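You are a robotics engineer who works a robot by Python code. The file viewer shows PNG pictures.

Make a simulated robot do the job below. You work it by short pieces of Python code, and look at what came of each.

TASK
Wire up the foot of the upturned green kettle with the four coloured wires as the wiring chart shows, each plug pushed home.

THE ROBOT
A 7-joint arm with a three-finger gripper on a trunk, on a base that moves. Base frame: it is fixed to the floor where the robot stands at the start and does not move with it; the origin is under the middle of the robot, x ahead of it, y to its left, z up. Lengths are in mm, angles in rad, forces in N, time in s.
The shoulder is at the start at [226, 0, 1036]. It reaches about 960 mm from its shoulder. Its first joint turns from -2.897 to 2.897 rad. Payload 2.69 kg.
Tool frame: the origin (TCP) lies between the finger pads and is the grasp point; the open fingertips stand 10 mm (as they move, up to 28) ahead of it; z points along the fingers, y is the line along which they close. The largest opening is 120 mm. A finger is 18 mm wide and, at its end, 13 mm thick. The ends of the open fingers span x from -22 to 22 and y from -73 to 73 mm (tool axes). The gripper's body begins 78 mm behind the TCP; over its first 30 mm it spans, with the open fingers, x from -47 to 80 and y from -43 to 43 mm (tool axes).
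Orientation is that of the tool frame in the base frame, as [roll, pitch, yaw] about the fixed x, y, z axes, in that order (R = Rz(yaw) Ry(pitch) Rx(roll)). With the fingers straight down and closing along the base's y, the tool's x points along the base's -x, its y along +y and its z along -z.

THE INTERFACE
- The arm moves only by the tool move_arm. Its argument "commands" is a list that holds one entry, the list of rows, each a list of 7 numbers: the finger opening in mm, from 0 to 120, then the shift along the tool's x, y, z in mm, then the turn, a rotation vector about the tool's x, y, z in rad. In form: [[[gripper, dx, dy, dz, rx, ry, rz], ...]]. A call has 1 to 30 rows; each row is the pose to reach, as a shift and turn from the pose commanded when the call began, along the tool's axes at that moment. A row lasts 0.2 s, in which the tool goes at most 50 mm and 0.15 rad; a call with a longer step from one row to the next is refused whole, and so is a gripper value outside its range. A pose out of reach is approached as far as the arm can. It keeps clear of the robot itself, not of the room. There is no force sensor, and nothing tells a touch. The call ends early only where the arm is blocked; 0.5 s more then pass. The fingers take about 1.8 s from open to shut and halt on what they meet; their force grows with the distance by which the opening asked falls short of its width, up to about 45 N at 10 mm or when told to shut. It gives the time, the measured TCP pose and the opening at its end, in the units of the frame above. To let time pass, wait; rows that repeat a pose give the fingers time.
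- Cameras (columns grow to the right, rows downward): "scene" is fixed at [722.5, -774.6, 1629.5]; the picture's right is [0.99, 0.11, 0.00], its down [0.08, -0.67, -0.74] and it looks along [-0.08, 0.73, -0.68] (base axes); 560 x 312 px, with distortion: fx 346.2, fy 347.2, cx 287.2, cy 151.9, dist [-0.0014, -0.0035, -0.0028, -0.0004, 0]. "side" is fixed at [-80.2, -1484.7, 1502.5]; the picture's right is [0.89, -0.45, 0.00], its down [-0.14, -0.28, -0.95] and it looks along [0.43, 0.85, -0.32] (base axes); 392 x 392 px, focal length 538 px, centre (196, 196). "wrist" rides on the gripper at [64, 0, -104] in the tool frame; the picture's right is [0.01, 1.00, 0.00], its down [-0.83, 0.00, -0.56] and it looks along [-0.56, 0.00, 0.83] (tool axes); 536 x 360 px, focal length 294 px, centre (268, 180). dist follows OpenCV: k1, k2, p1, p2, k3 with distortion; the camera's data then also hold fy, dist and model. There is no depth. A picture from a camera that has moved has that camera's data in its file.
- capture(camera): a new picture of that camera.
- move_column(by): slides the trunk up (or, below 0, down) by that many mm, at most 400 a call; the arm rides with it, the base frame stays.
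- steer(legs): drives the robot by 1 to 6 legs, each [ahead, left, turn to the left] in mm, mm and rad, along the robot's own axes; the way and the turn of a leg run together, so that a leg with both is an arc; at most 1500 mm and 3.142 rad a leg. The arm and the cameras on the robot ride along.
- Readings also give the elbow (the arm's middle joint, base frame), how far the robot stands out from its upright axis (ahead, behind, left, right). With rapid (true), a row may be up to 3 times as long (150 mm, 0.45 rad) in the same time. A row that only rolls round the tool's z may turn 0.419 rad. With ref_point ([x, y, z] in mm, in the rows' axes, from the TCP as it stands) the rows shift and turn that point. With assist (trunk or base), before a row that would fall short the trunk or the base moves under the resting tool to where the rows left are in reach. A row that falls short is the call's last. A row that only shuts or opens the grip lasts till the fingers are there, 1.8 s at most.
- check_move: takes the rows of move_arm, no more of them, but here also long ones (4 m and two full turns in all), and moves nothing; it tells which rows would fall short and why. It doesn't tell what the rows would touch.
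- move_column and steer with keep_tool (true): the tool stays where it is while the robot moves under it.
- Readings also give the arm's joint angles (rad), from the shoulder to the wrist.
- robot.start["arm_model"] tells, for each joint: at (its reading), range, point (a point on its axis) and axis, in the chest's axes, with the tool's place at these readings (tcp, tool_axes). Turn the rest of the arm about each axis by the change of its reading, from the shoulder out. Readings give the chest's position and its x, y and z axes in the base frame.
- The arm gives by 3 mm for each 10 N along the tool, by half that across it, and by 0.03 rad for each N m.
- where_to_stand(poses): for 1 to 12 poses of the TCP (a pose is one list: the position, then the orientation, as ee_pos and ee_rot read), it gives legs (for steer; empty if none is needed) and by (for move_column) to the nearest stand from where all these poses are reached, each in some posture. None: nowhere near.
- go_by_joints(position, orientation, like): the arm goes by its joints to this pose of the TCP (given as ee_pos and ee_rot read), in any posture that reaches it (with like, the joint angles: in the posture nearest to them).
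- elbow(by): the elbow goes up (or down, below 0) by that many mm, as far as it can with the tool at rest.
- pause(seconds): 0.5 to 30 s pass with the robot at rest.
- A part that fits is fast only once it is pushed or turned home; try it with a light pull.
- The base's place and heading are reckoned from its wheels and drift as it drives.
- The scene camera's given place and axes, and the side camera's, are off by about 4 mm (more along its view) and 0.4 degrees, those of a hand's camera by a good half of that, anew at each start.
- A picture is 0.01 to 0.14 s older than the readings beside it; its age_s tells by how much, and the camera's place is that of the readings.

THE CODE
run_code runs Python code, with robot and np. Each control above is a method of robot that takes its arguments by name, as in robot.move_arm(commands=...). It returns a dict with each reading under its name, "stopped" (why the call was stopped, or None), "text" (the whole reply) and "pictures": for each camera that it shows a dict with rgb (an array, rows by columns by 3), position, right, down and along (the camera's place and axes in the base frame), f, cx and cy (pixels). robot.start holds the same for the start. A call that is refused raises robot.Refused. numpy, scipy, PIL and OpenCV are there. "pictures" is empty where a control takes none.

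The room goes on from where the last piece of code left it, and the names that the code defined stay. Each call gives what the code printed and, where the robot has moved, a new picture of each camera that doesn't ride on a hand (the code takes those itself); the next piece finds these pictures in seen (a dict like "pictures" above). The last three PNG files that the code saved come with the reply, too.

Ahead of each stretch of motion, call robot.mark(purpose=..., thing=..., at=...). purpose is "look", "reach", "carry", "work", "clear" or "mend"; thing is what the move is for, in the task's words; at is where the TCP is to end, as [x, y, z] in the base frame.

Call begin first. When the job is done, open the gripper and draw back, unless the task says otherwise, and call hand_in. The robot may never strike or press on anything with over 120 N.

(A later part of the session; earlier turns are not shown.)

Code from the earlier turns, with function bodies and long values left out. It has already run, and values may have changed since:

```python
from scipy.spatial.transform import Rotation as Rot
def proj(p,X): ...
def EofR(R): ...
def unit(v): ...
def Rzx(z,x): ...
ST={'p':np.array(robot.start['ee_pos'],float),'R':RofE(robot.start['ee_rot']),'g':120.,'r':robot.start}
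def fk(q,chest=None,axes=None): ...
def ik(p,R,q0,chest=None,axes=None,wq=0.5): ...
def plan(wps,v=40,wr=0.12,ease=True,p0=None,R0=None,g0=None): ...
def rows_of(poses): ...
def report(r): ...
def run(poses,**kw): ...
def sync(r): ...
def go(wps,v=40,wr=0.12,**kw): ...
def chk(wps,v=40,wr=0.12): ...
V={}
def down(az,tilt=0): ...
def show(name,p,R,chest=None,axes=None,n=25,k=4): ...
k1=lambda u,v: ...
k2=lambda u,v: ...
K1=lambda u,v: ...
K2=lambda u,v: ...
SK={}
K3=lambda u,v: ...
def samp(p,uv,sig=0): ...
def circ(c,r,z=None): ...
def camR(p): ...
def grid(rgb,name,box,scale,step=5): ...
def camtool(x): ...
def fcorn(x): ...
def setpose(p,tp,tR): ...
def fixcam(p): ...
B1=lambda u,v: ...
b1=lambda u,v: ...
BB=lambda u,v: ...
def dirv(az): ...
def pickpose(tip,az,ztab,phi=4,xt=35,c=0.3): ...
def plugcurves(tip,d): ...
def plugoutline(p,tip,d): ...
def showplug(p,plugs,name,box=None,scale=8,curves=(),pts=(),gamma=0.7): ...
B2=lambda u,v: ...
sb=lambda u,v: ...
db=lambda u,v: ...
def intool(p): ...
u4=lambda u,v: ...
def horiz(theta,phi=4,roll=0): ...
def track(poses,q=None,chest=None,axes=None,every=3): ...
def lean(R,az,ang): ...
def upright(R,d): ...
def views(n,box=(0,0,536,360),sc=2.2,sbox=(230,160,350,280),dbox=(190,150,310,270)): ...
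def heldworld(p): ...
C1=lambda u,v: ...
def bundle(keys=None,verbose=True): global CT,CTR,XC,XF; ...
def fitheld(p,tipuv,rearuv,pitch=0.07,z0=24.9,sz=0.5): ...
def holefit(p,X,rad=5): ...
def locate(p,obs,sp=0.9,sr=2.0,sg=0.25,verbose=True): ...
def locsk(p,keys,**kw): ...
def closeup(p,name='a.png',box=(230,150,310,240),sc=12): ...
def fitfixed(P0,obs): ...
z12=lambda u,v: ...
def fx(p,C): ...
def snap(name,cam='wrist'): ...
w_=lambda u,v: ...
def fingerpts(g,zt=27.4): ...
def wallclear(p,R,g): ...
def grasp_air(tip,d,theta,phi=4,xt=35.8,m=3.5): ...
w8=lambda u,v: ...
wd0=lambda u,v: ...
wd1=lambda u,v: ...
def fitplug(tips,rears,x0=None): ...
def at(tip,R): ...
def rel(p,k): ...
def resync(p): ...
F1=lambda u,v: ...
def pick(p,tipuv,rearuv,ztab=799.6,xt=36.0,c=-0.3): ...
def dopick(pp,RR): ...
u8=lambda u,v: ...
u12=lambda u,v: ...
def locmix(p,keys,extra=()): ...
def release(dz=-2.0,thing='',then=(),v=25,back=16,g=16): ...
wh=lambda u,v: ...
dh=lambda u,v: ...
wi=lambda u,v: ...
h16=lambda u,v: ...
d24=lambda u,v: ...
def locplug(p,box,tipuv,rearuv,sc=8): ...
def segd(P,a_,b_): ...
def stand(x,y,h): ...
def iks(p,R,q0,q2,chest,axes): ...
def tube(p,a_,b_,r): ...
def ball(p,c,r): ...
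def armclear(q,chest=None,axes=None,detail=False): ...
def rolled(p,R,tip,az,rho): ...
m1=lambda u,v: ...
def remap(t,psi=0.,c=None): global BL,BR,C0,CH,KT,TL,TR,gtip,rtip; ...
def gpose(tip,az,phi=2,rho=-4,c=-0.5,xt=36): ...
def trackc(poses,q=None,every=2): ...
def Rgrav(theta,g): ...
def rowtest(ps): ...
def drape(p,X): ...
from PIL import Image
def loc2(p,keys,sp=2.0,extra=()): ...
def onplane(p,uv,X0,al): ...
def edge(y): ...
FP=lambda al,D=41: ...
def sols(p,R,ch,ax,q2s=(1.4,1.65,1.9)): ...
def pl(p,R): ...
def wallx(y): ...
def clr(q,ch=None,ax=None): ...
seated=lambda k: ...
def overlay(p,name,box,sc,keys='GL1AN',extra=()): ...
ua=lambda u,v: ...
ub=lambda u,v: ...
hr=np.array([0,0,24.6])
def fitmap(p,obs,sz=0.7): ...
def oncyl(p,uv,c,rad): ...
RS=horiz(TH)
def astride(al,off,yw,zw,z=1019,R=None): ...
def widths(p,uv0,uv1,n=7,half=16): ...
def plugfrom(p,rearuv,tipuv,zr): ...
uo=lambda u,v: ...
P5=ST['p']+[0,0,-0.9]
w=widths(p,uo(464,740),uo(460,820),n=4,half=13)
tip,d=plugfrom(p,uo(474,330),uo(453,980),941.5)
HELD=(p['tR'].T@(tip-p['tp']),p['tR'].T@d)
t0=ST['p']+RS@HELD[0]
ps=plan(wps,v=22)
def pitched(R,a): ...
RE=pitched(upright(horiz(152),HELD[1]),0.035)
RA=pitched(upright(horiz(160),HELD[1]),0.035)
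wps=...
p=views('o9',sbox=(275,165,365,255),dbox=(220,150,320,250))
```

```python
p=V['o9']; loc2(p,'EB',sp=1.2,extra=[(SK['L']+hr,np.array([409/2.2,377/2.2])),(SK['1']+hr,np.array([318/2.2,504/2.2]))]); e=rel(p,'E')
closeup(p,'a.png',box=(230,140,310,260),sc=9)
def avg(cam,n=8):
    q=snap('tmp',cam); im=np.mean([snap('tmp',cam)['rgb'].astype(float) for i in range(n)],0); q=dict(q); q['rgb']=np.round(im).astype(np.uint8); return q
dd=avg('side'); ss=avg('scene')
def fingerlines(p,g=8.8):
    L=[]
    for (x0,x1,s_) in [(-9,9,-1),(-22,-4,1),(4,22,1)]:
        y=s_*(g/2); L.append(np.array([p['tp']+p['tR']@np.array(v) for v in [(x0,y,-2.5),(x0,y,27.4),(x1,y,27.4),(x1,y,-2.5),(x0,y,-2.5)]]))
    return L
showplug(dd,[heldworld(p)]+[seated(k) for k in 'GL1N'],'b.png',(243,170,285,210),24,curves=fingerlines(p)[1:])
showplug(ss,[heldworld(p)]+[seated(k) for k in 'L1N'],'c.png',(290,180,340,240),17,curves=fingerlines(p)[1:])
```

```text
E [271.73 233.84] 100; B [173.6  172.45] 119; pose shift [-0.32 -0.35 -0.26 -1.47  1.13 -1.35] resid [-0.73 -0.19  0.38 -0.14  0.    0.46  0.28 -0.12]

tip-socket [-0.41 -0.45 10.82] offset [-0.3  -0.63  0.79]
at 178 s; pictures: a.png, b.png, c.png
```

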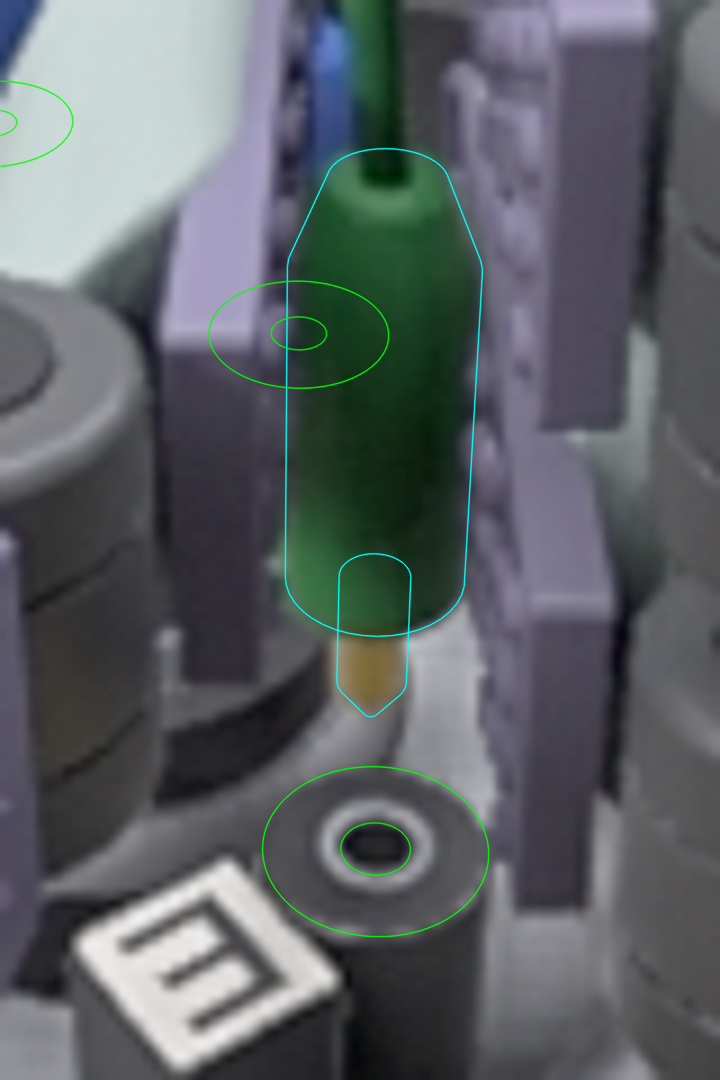

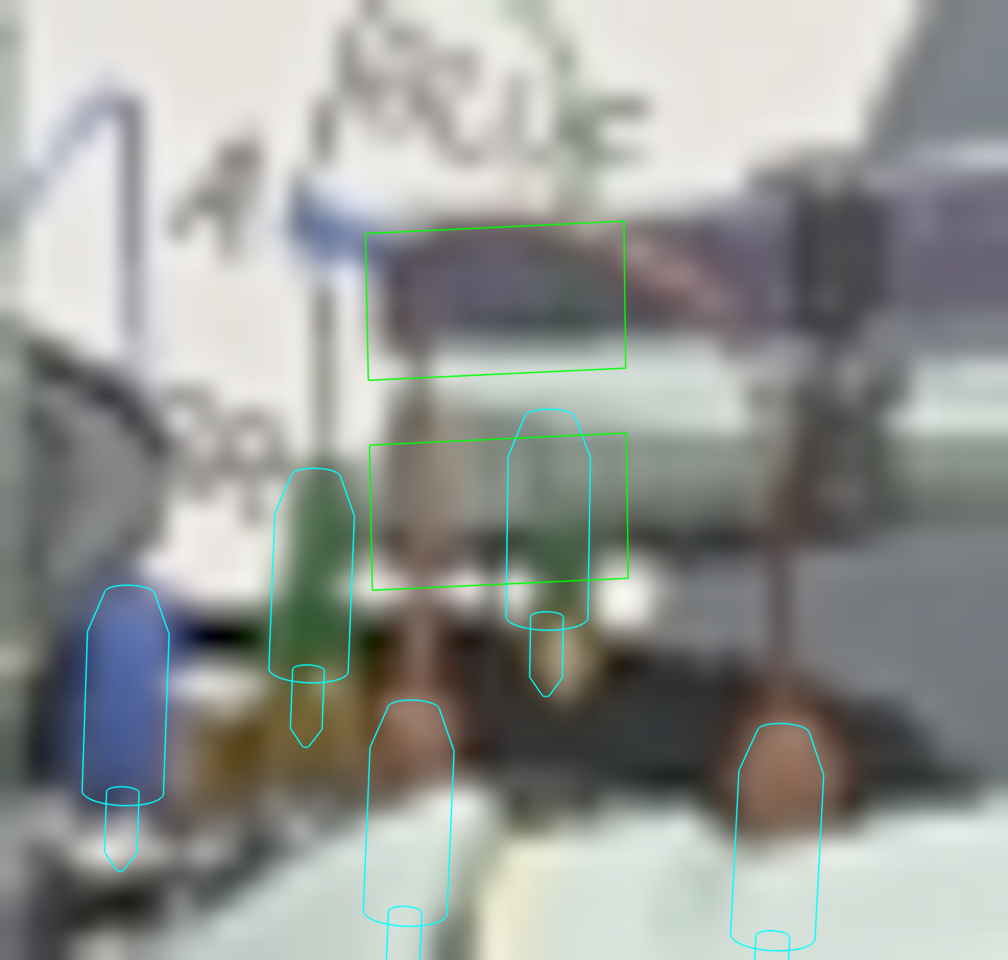

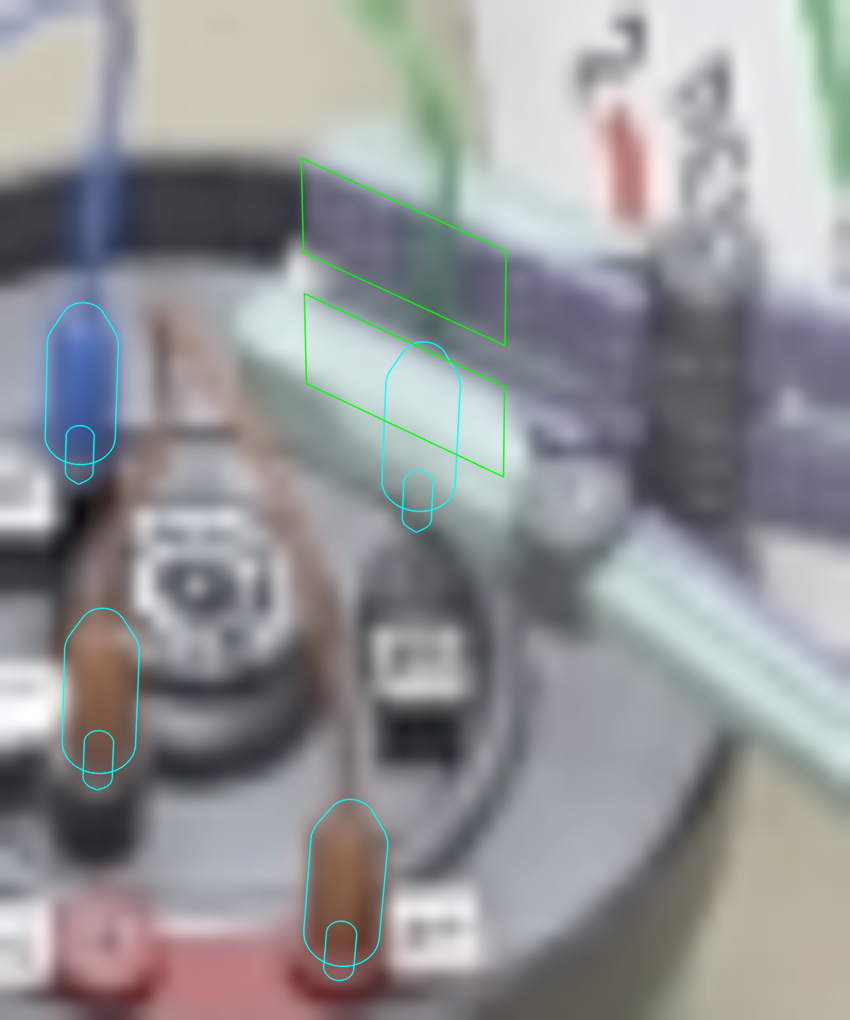

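```python
tip,d=plugfrom(V['o8'],uo(474,330),uo(453,980),942.0); p8=V['o8']
HELD=(p8['tR'].T@(tip-p8['tp']),p8['tR'].T@d)
p=V['o9']; e=rel(p,'E')
tipc=ST['p']+ST['R']@HELD[0]; R1=pitched(ST['R'],0.012)
t1=tipc-np.array([0.8*e[0],0.8*e[1],e[2]-2.0])
robot.mark(purpose='carry',thing='green plug into socket E',at=[float(x) for x in at(t1,R1)[0]])
go([at(t1,R1)],v=3)
p=snap('o10'); loc2(p,'EB',sp=1.2); e=rel(p,'E'); closeup(p,'a.png',box=(230,150,310,250),sc=11)
```

```text
rear tool [0.38 0.08 6.02] tip tool [-33.9   -0.42   7.25] d tool [-1.   -0.01  0.04] d [ 0.02 -0.02 -1.  ] disc 556

tip-socket [ 0.02 -0.69 11.31] offset [-0.3  -0.63  0.79]
t 179.5 pos [ 743.1 -309.3 1034.6] err [ 1.46  0.2  -0.42] roterr(mrad) [4.38 3.89 4.47] g 8.8 stopped None
  q [0.712, 1.834, -1.726, 1.861, 0.148, 1.538, -1.806] elbow [760.7, -716.6, 1123.3] chest [374.6, -517.1, 1035.1]
E [270.73 219.8 ] 60; B [169.39 158.57] 122; pose shift [-1.06  0.08 -0.07 -0.43  1.23 -2.32] resid [-0.12  0.1   0.14 -0.14]

tip-socket [0.49 0.03 1.  ] offset [ 0.23 -0.44 -0.21]
at 180 s; pictures: scene, side, a.png
```

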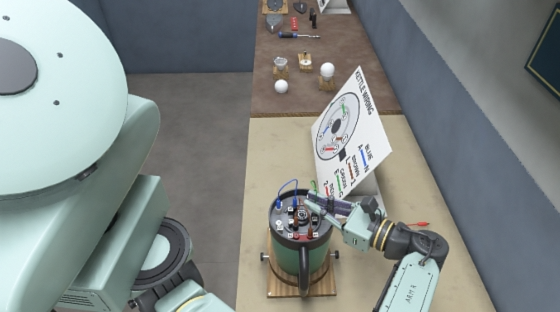

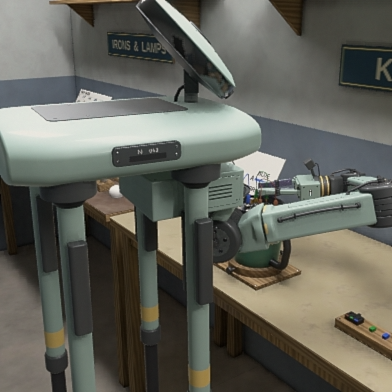

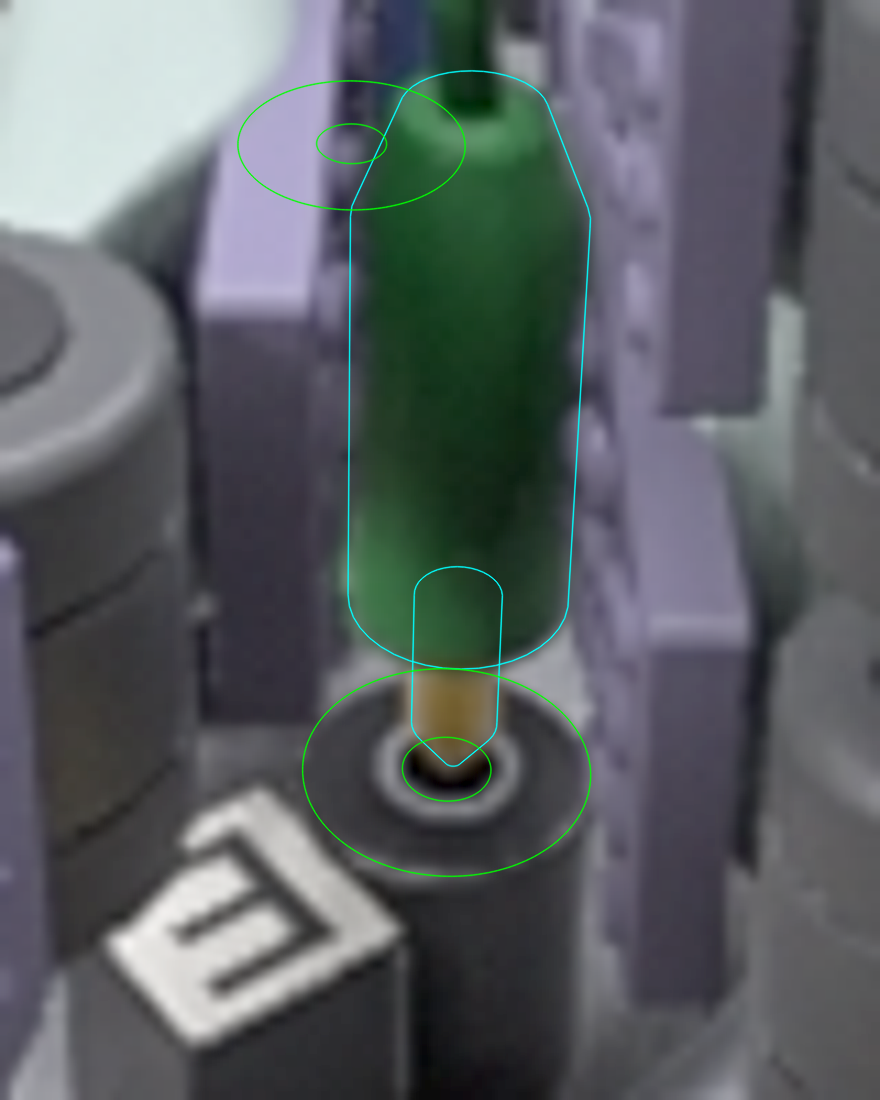

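```python
P0=ST['p'].copy(); dl=np.array([-0.6,0.15,0])
robot.mark(purpose='work',thing='green plug into socket E',at=[float(x) for x in P0+dl+[0,0,-5.5]])
run([(P0+dl+[0,0,-z],ST['R'],3) for z in (0.7,2.0,3.7,5.5)])
p=snap('o11'); loc2(p,'B',sp=1.2,extra=[(SK['L']+hr,proj(p,SK['L']+hr))][:0]); e=rel(p,'E'); closeup(p,'a.png',box=(230,150,310,250),sc=11); overlay(p,'b.png',(100,110,260,300),6)
```

```text
t 180.7 pos [ 741.  -309.1 1030.5] err [-0.04  0.25  0.98] roterr(mrad) [3.88 1.96 5.48] g 8.8 stopped None
  q [0.709, 1.826, -1.733, 1.864, 0.14, 1.532, -1.808] elbow [762.9, -720.1, 1118.9] chest [374.2, -517.3, 1035.2]
B [167.37 153.82] 118; pose shift [-0.12  0.17  0.22 -0.01  0.09 -0.07] resid [ 0.   -0.01]

tip-socket [-0.53  1.08 -3.06] offset [-0.27  0.49  1.24]
at 181 s; pictures: scene, side, a.png, b.png
```

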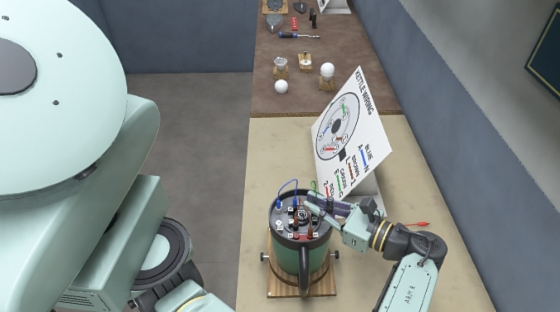

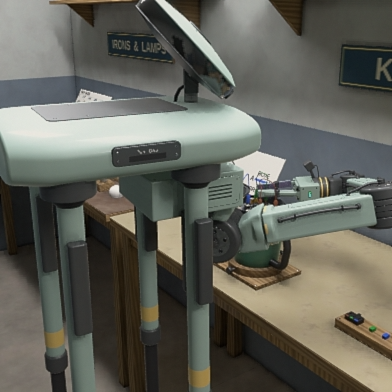

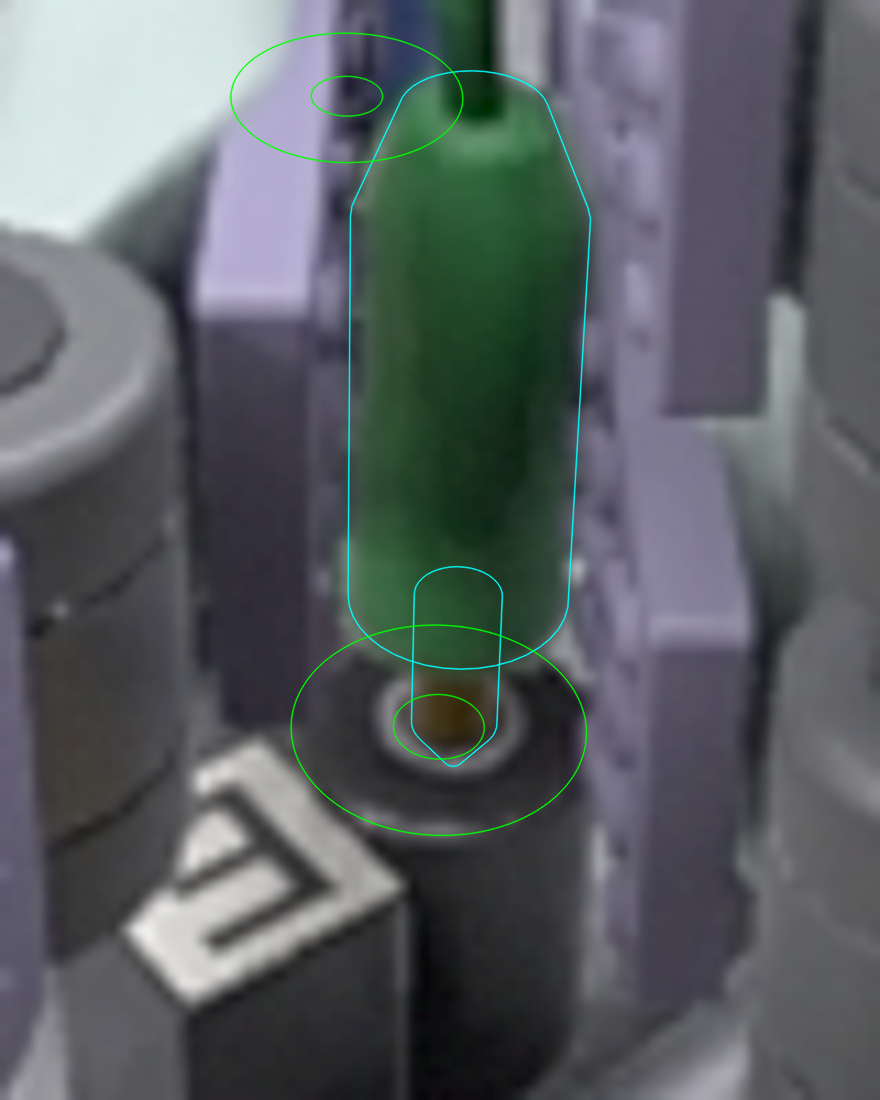

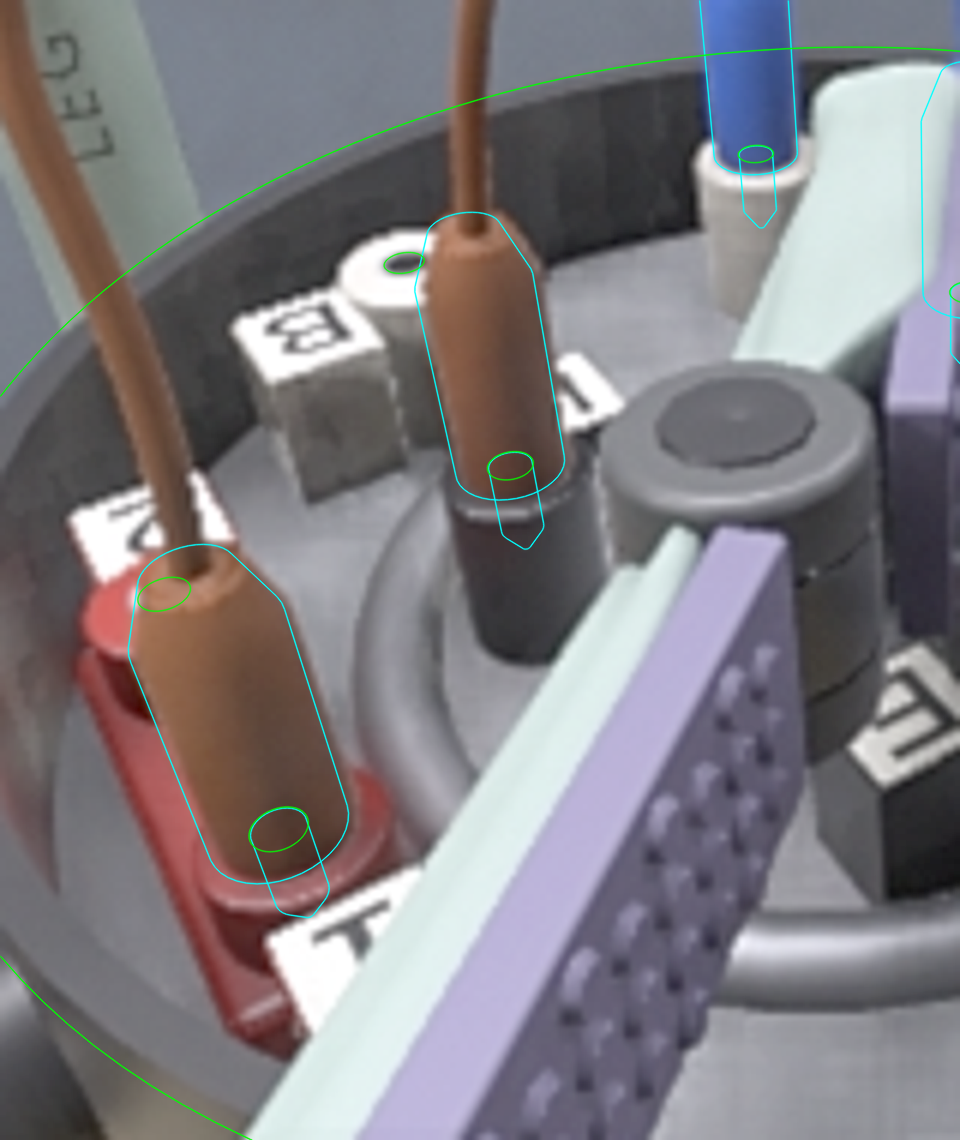

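```python
P0=ST['p'].copy()
robot.mark(purpose='work',thing='green plug into socket E',at=[float(x) for x in P0+[0,0,-5.7]])
go([(P0+[0.1,-0.2,-11],None,None)],v=2.5)
p=snap('o12'); loc2(p,'B',sp=1.2); e=rel(p,'E'); closeup(p,'a.png',box=(230,150,310,250),sc=11); overlay(p,'b.png',(90,100,360,330),4,keys='GL1ANE')
dd=avg('side',4); grid(dd['rgb'],'c.png',(243,165,303,215),18)
```

```text
t 182.4 pos [ 741.5 -308.9 1023.5] err [0.36 0.65 4.98] roterr(mrad) [8.91 3.89 5.64] g 8.8 stopped None
  q [0.705, 1.815, -1.751, 1.864, 0.131, 1.529, -1.827] elbow [762.7, -719.9, 1116.4] chest [372.8, -518.3, 1037.5]
B [164.51 144.46] 98; pose shift [ 0.04  0.25 -0.01  0.03 -0.01 -0.08] resid [ 0.01 -0.  ]

tip-socket [ 0.07  1.46 -9.65] offset [0.33 0.88 5.62]
at 182 s; pictures: scene, side, a.png, b.png, c.png
```

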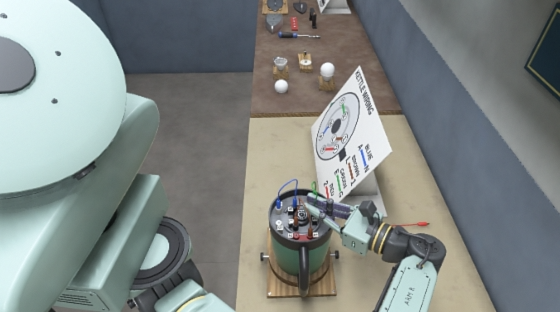

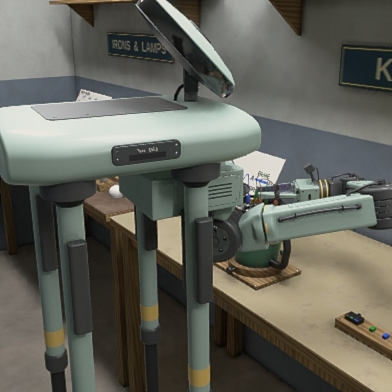

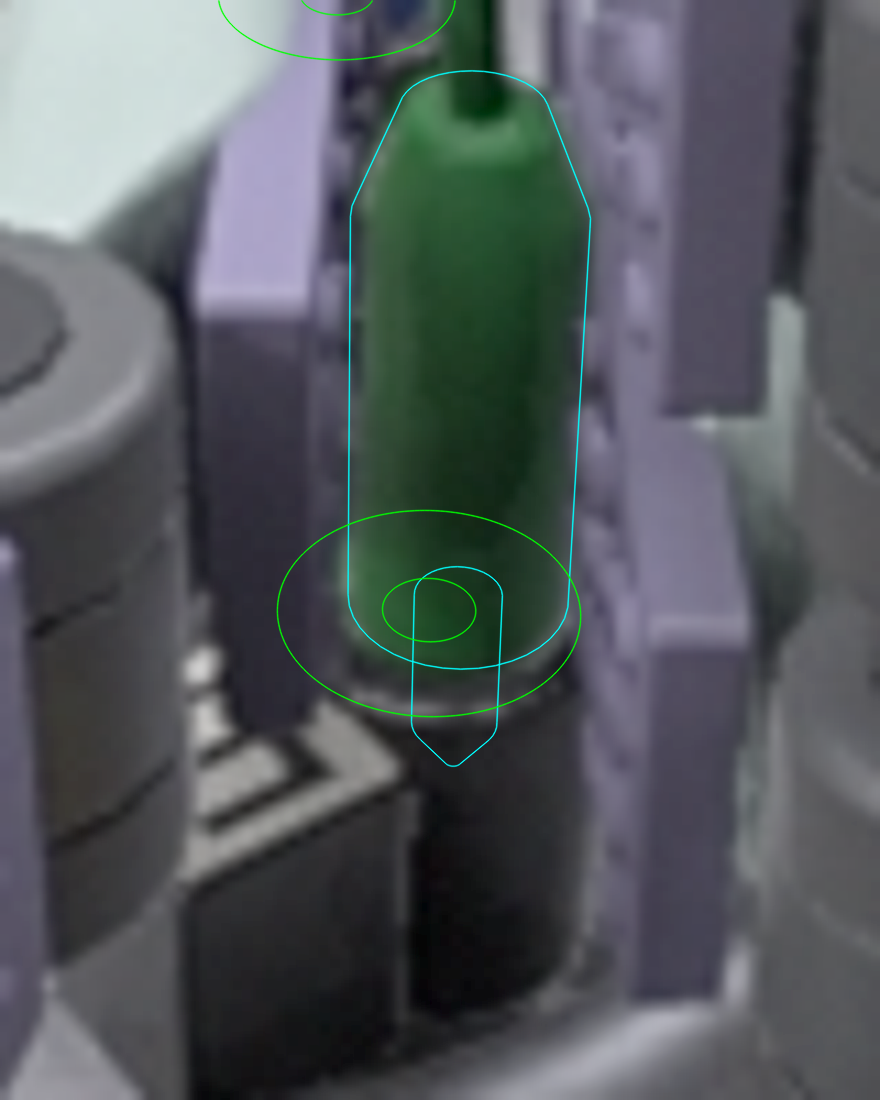

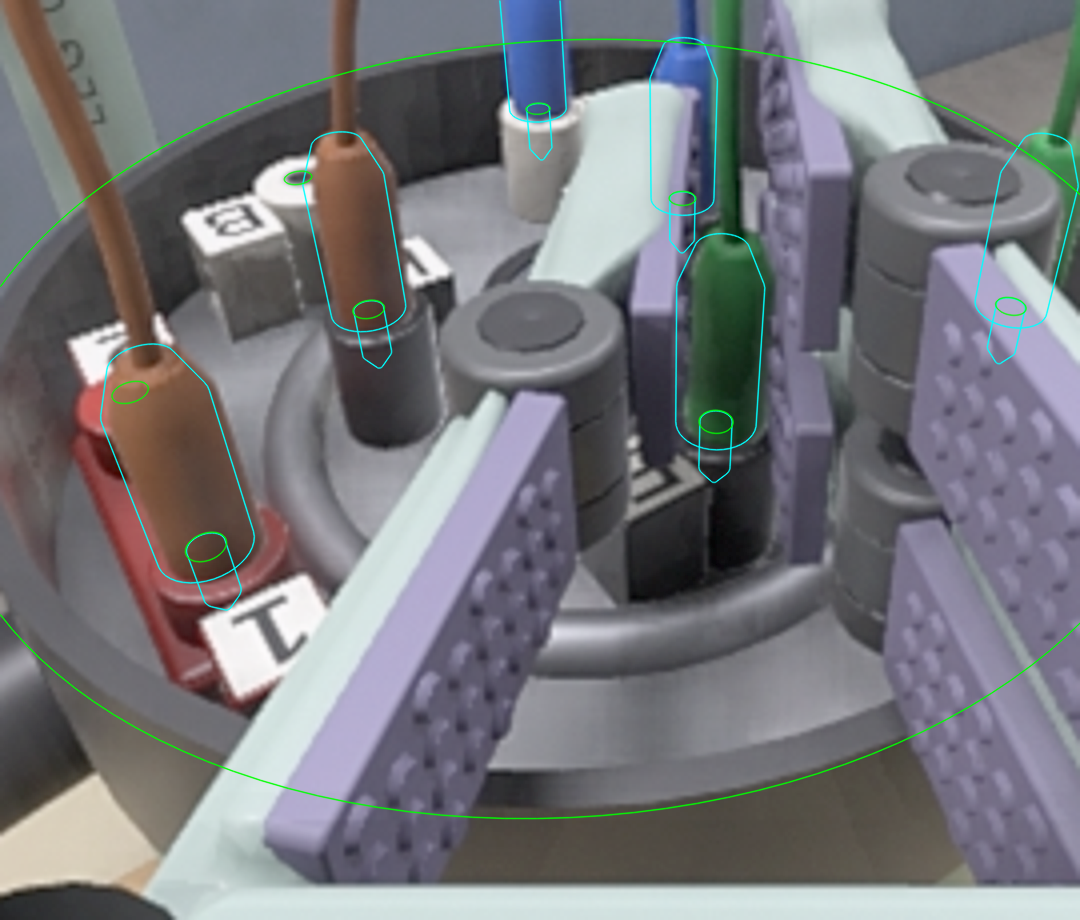

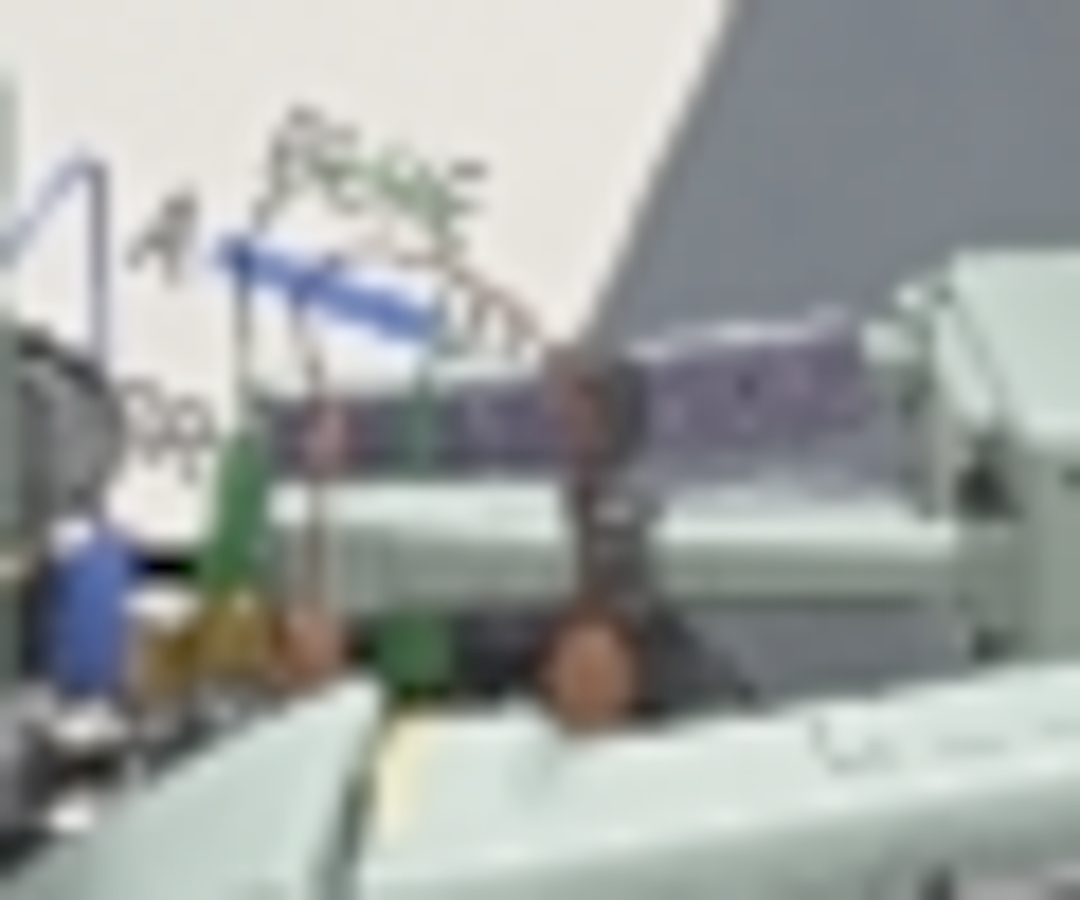

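```python
P0=ST['p'].copy()
robot.mark(purpose='work',thing='green plug in socket E, light pull',at=[float(x) for x in P0+[0,0,5.5]])
go([(P0+[0,0,8.6],None,None)],v=3)
p=snap('o13'); loc2(p,'B',sp=1.2); e=rel(p,'E'); closeup(p,'a.png',box=(230,150,310,250),sc=11)
a_=np.hstack([np.array(Image.fromarray(V[n]['rgb']).crop((245,185,300,245)).resize((660,720),Image.BICUBIC)) for n in ('o12','o13')])
Image.fromarray(np.clip(255*(a_/255.)**0.55,0,255).astype(np.uint8)).save('b.png')
```

```text
t 183.8 pos [ 739.8 -309.2 1026. ] err [-1.34  0.35 -1.12] roterr(mrad) [2.52 2.32 6.42] g 8.8 stopped None
  q [0.709, 1.819, -1.742, 1.868, 0.129, 1.527, -1.817] elbow [761.0, -718.0, 1116.6] chest [375.3, -516.7, 1034.9]
B [165.43 147.17] 103; pose shift [ 0.33  0.47 -0.49  0.12 -0.21 -0.12] resid [0.01 0.01]

tip-socket [-0.88  1.31 -8.17] offset [-0.74  0.97 -1.46]
at 184 s; pictures: scene, side, a.png, b.png
```

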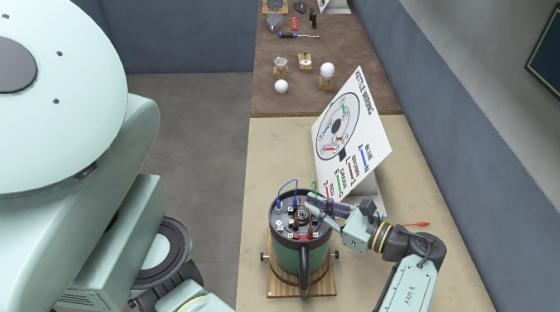

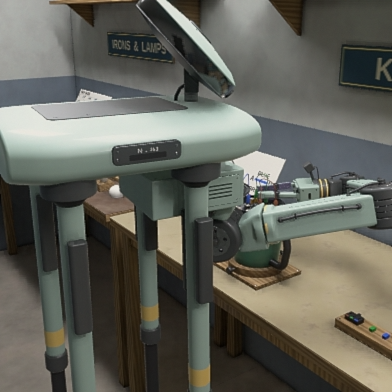

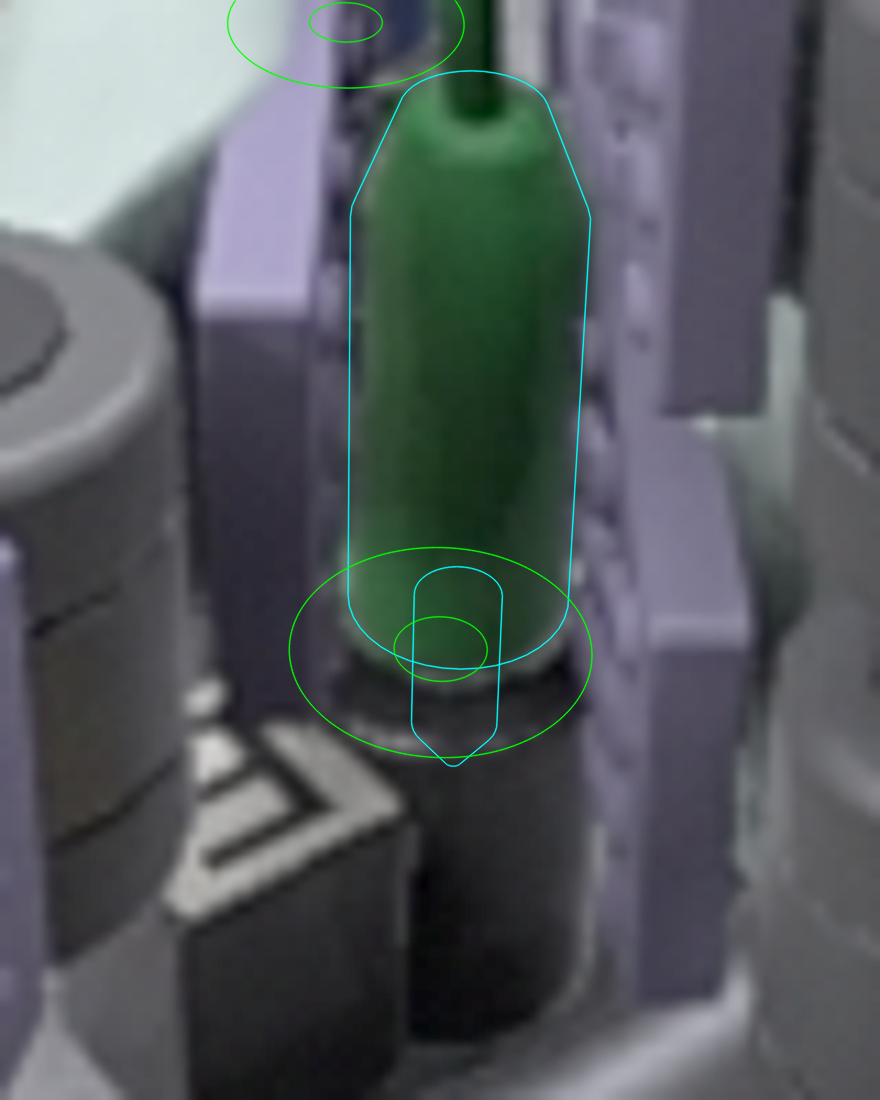

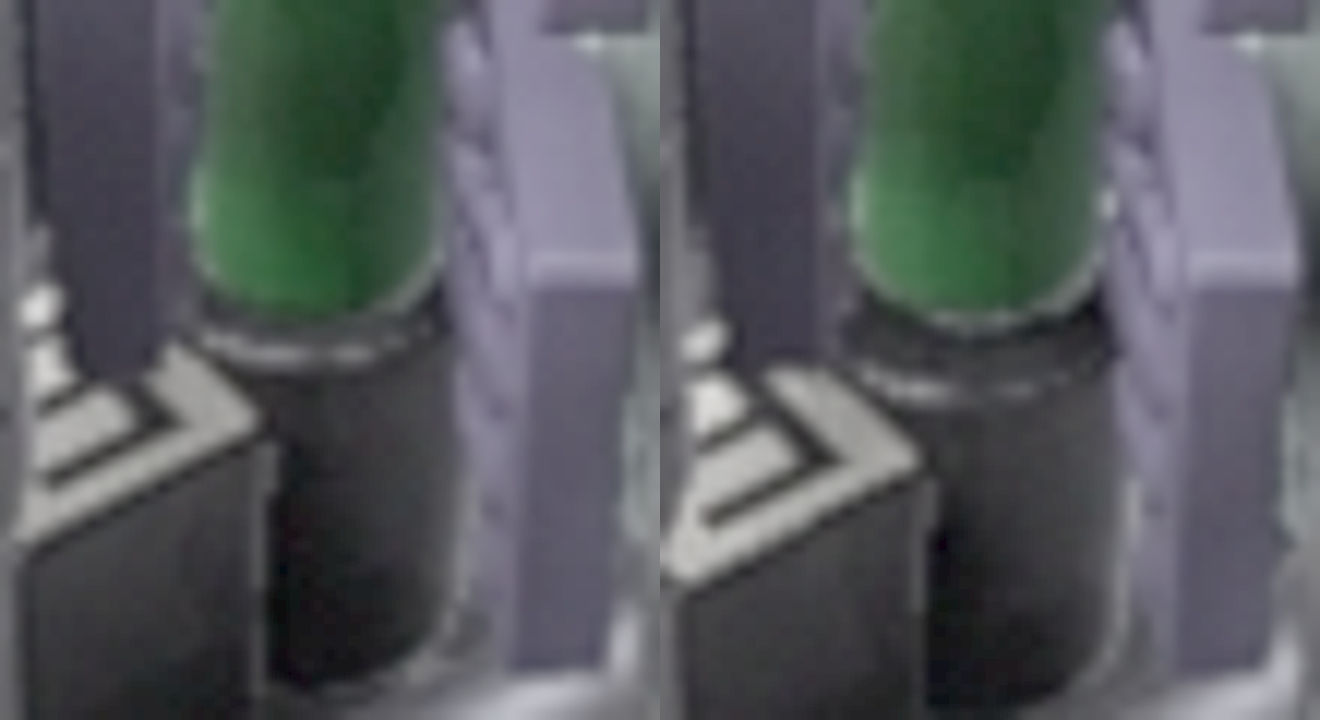

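```python
tipc=ST['p']+ST['R']@HELD[0]; R0=ST['R'].copy(); R1=pitched(R0,-0.015)
robot.mark(purpose='mend',thing='green plug, lift clear of socket E and press again',at=[float(x) for x in at(tipc+[0,0,11],R1)[0]])
go([at(tipc+[0,0,9],R0),at(tipc+[0.3,-0.4,15],R1),at(tipc+[0.5,-0.6,10.2],R1)],v=4)
p=snap('o14'); loc2(p,'EB',sp=1.2); e=rel(p,'E'); closeup(p,'a.png',box=(230,150,310,250),sc=11); print(heldworld(p)[1])
```

```text
t 185.5 pos [ 742.  -310.7 1037. ] err [-0.1  -0.31 -0.25] roterr(mrad) [4.83 3.31 4.37] g 8.8 stopped None
  q [0.714, 1.831, -1.728, 1.862, 0.161, 1.539, -1.808] elbow [764.2, -718.1, 1122.3] chest [373.8, -517.5, 1034.8]
E [271.57 223.71] 74; B [170.72 163.23] 112; pose shift [-0.32  0.23 -0.38 -0.57  1.49 -2.62] resid [-0.12  0.14  0.15 -0.18]

tip-socket [-0.1  -0.2   3.31] offset [-0.35 -0.   -0.2 ]
[ 0.02 -0.01 -1.  ]
at 186 s; pictures: scene, side, a.png
```

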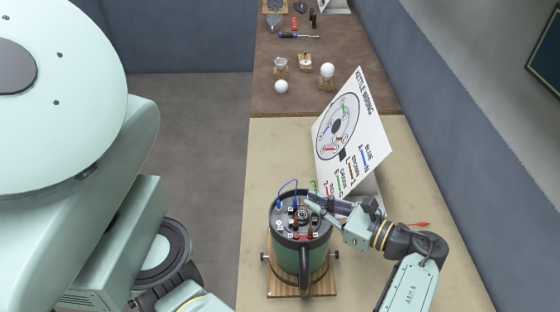

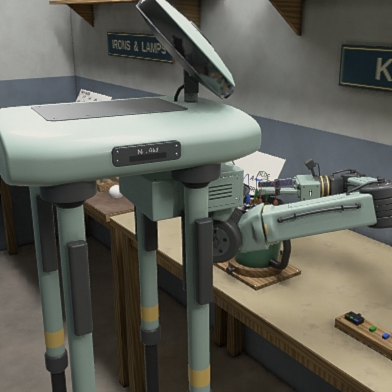

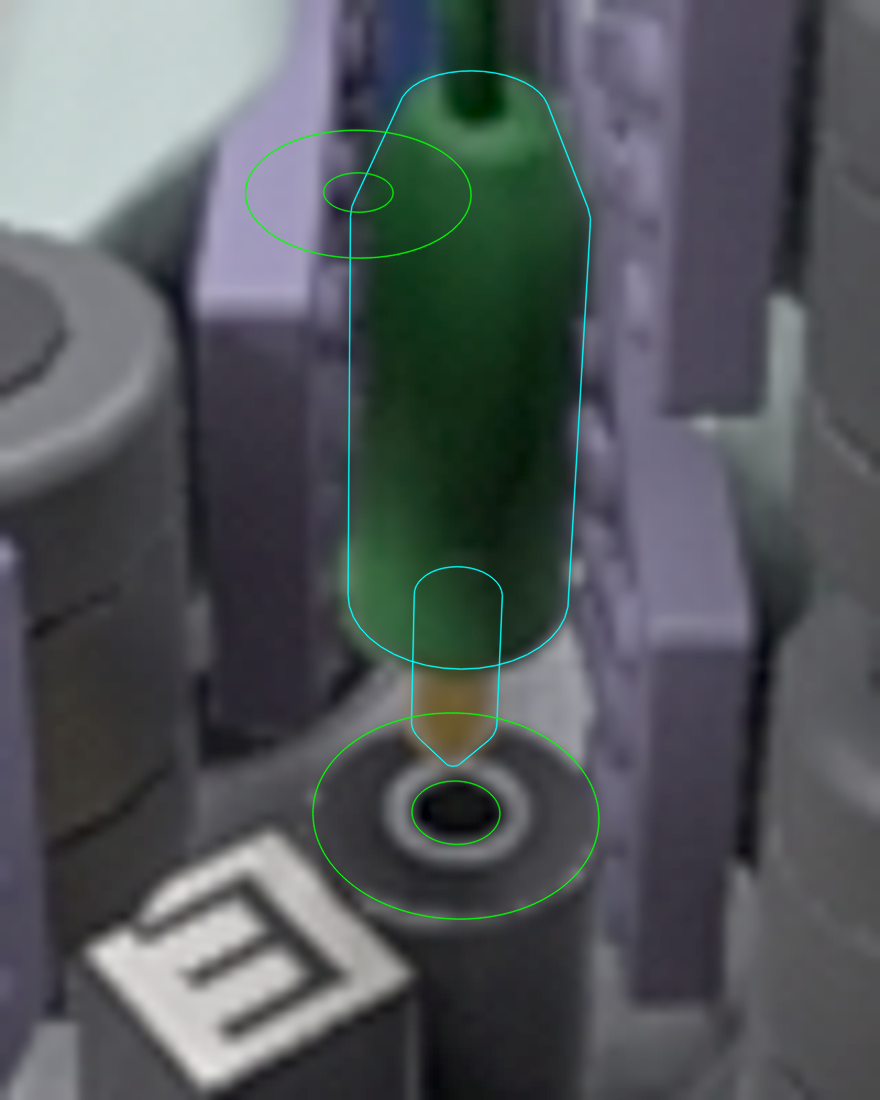

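```python
p=V['o14']; uc=lambda u,v:np.array([230+u/11,150+v/11])
HELD=fitheld(p,uc(447,765),uc(479,112),pitch=0.036,z0=6.2)
e=rel(p,'E'); dw=heldworld(p)[1]; yv=p['tR'][:,1]; zv=p['tR'][:,2]; print('lean',dw,dw@yv)
tipc=ST['p']+ST['R']@HELD[0]
R1=ST['R']@Rot.from_rotvec([0,0,0.9*(dw@yv)]).as_matrix(); print('new lean',p['tR']@ST['R'].T@R1@HELD[1])
t1=tipc-0.8*np.array([e[0],e[1],0])
robot.mark(purpose='work',thing='green plug into socket E',at=[float(x) for x in at(t1-[0,0,e[2]+9.7],R1)[0]])
go([at(t1-[0,0,1.5],R1),at(t1-[0,0,e[2]+4.5],R1)],v=2)
p=snap('o15'); loc2(p,'B',sp=1.2); e=rel(p,'E'); closeup(p,'a.png',box=(230,150,310,250),sc=11)
```

```text
held [-33.96  -0.68   7.06  -0.03   0.03] [ 0.01 -0.25 -0.01  0.19 -0.28 -0.15]

tip-socket [-0.05 -0.53  3.26] offset [-0.35 -0.   -0.2 ]
lean [ 0.01 -0.02 -1.  ] -0.027755891452613066
new lean [ 0.02  0.   -1.  ]
t 187.0 pos [ 742.  -309.5 1031.5] err [0.27 1.22 2.02] roterr(mrad) [4.57 4.96 1.86] g 8.8 stopped None
  q [0.712, 1.812, -1.731, 1.862, 0.141, 1.534, -1.829] elbow [763.1, -722.5, 1113.2] chest [373.7, -517.6, 1034.9]
B [167.08 152.57] 117; pose shift [ 0.29  0.11 -0.47  0.08 -0.21 -0.  ] resid [0.01 0.01]

tip-socket [ 0.43  0.61 -2.81] offset [0.06 0.68 1.48]
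at 187 s; pictures: scene, side, a.png
```

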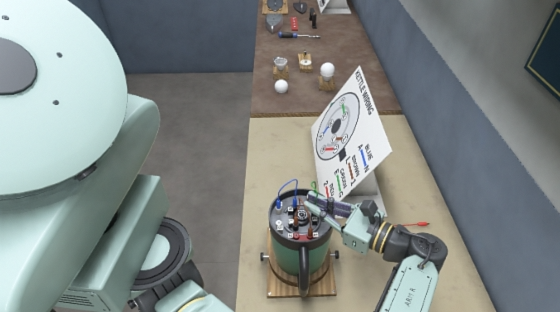

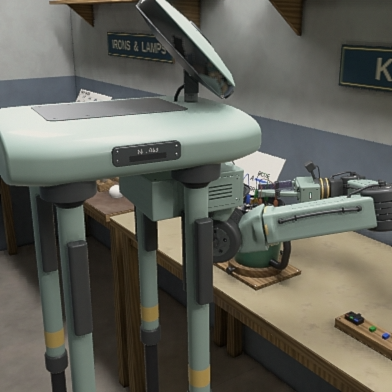

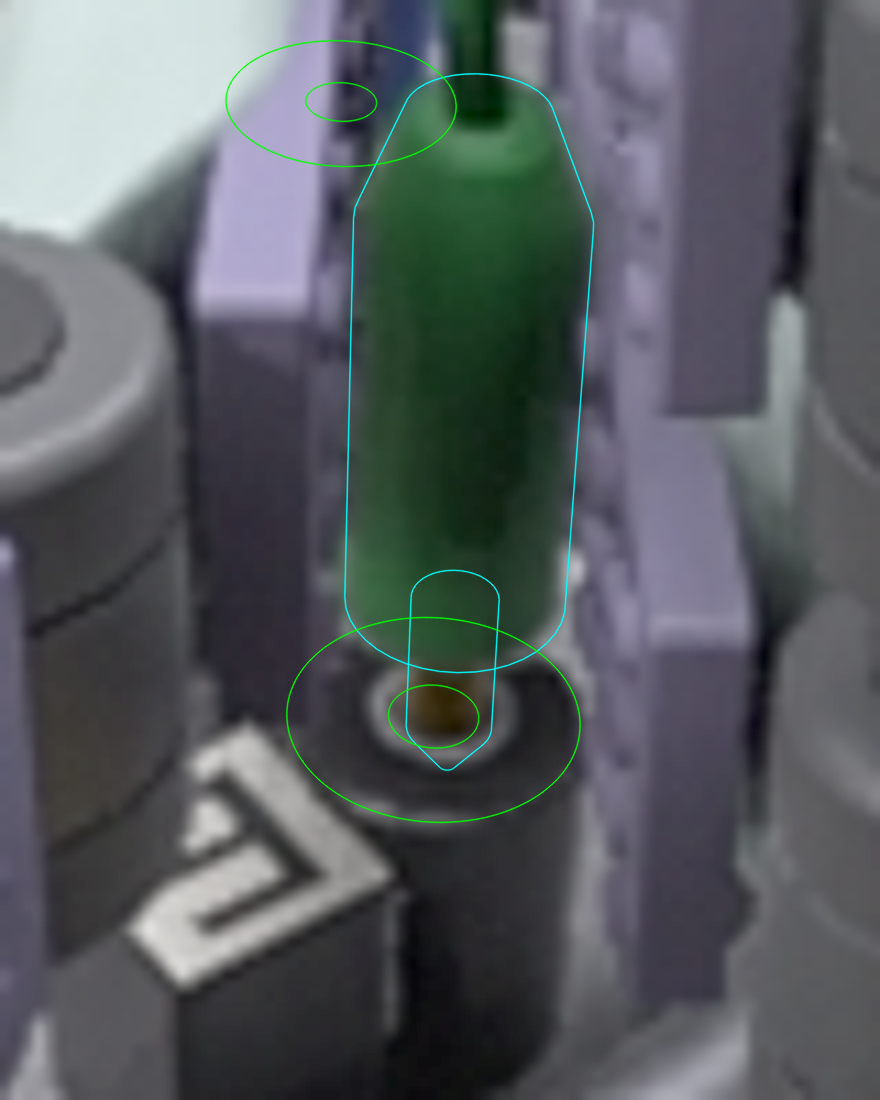

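```python
P0=ST['p'].copy()
robot.mark(purpose='work',thing='green plug into socket E',at=[float(x) for x in P0+[0,0,-5.5]])
go([(P0+[-0.1,-0.2,-12.3],None,None)],v=2.5)
p=snap('o16'); loc2(p,'B',sp=1.2); e=rel(p,'E')
def strip(ns,box=(245,185,300,245),name='b.png',sc=12):
    a_=np.hstack([np.array(Image.fromarray(V[n]['rgb']).crop(box).resize(((box[2]-box[0])*sc,(box[3]-box[1])*sc),Image.BICUBIC)) for n in ns])
    Image.fromarray(np.clip(255*(a_/255.)**0.55,0,255).astype(np.uint8)).save(name)
strip(['o12','o16']); closeup(p,'a.png',box=(230,150,310,250),sc=11)
```

```text
t 188.6 pos [ 741.9 -311.  1022.5] err [ 0.27 -0.08  5.32] roterr(mrad) [10.53  7.27  2.08] g 8.8 stopped None
  q [0.707, 1.798, -1.754, 1.862, 0.131, 1.531, -1.85] elbow [764.8, -719.6, 1113.9] chest [372.8, -517.0, 1038.3]
B [164.67 142.72] 107; pose shift [-0.35  0.73  0.8  -0.03  0.32 -0.3 ] resid [ 0.01 -0.03]

tip-socket [ -0.08   0.98 -10.35] offset [-0.23  1.09  6.21]
at 189 s; pictures: scene, side, b.png, a.png
```

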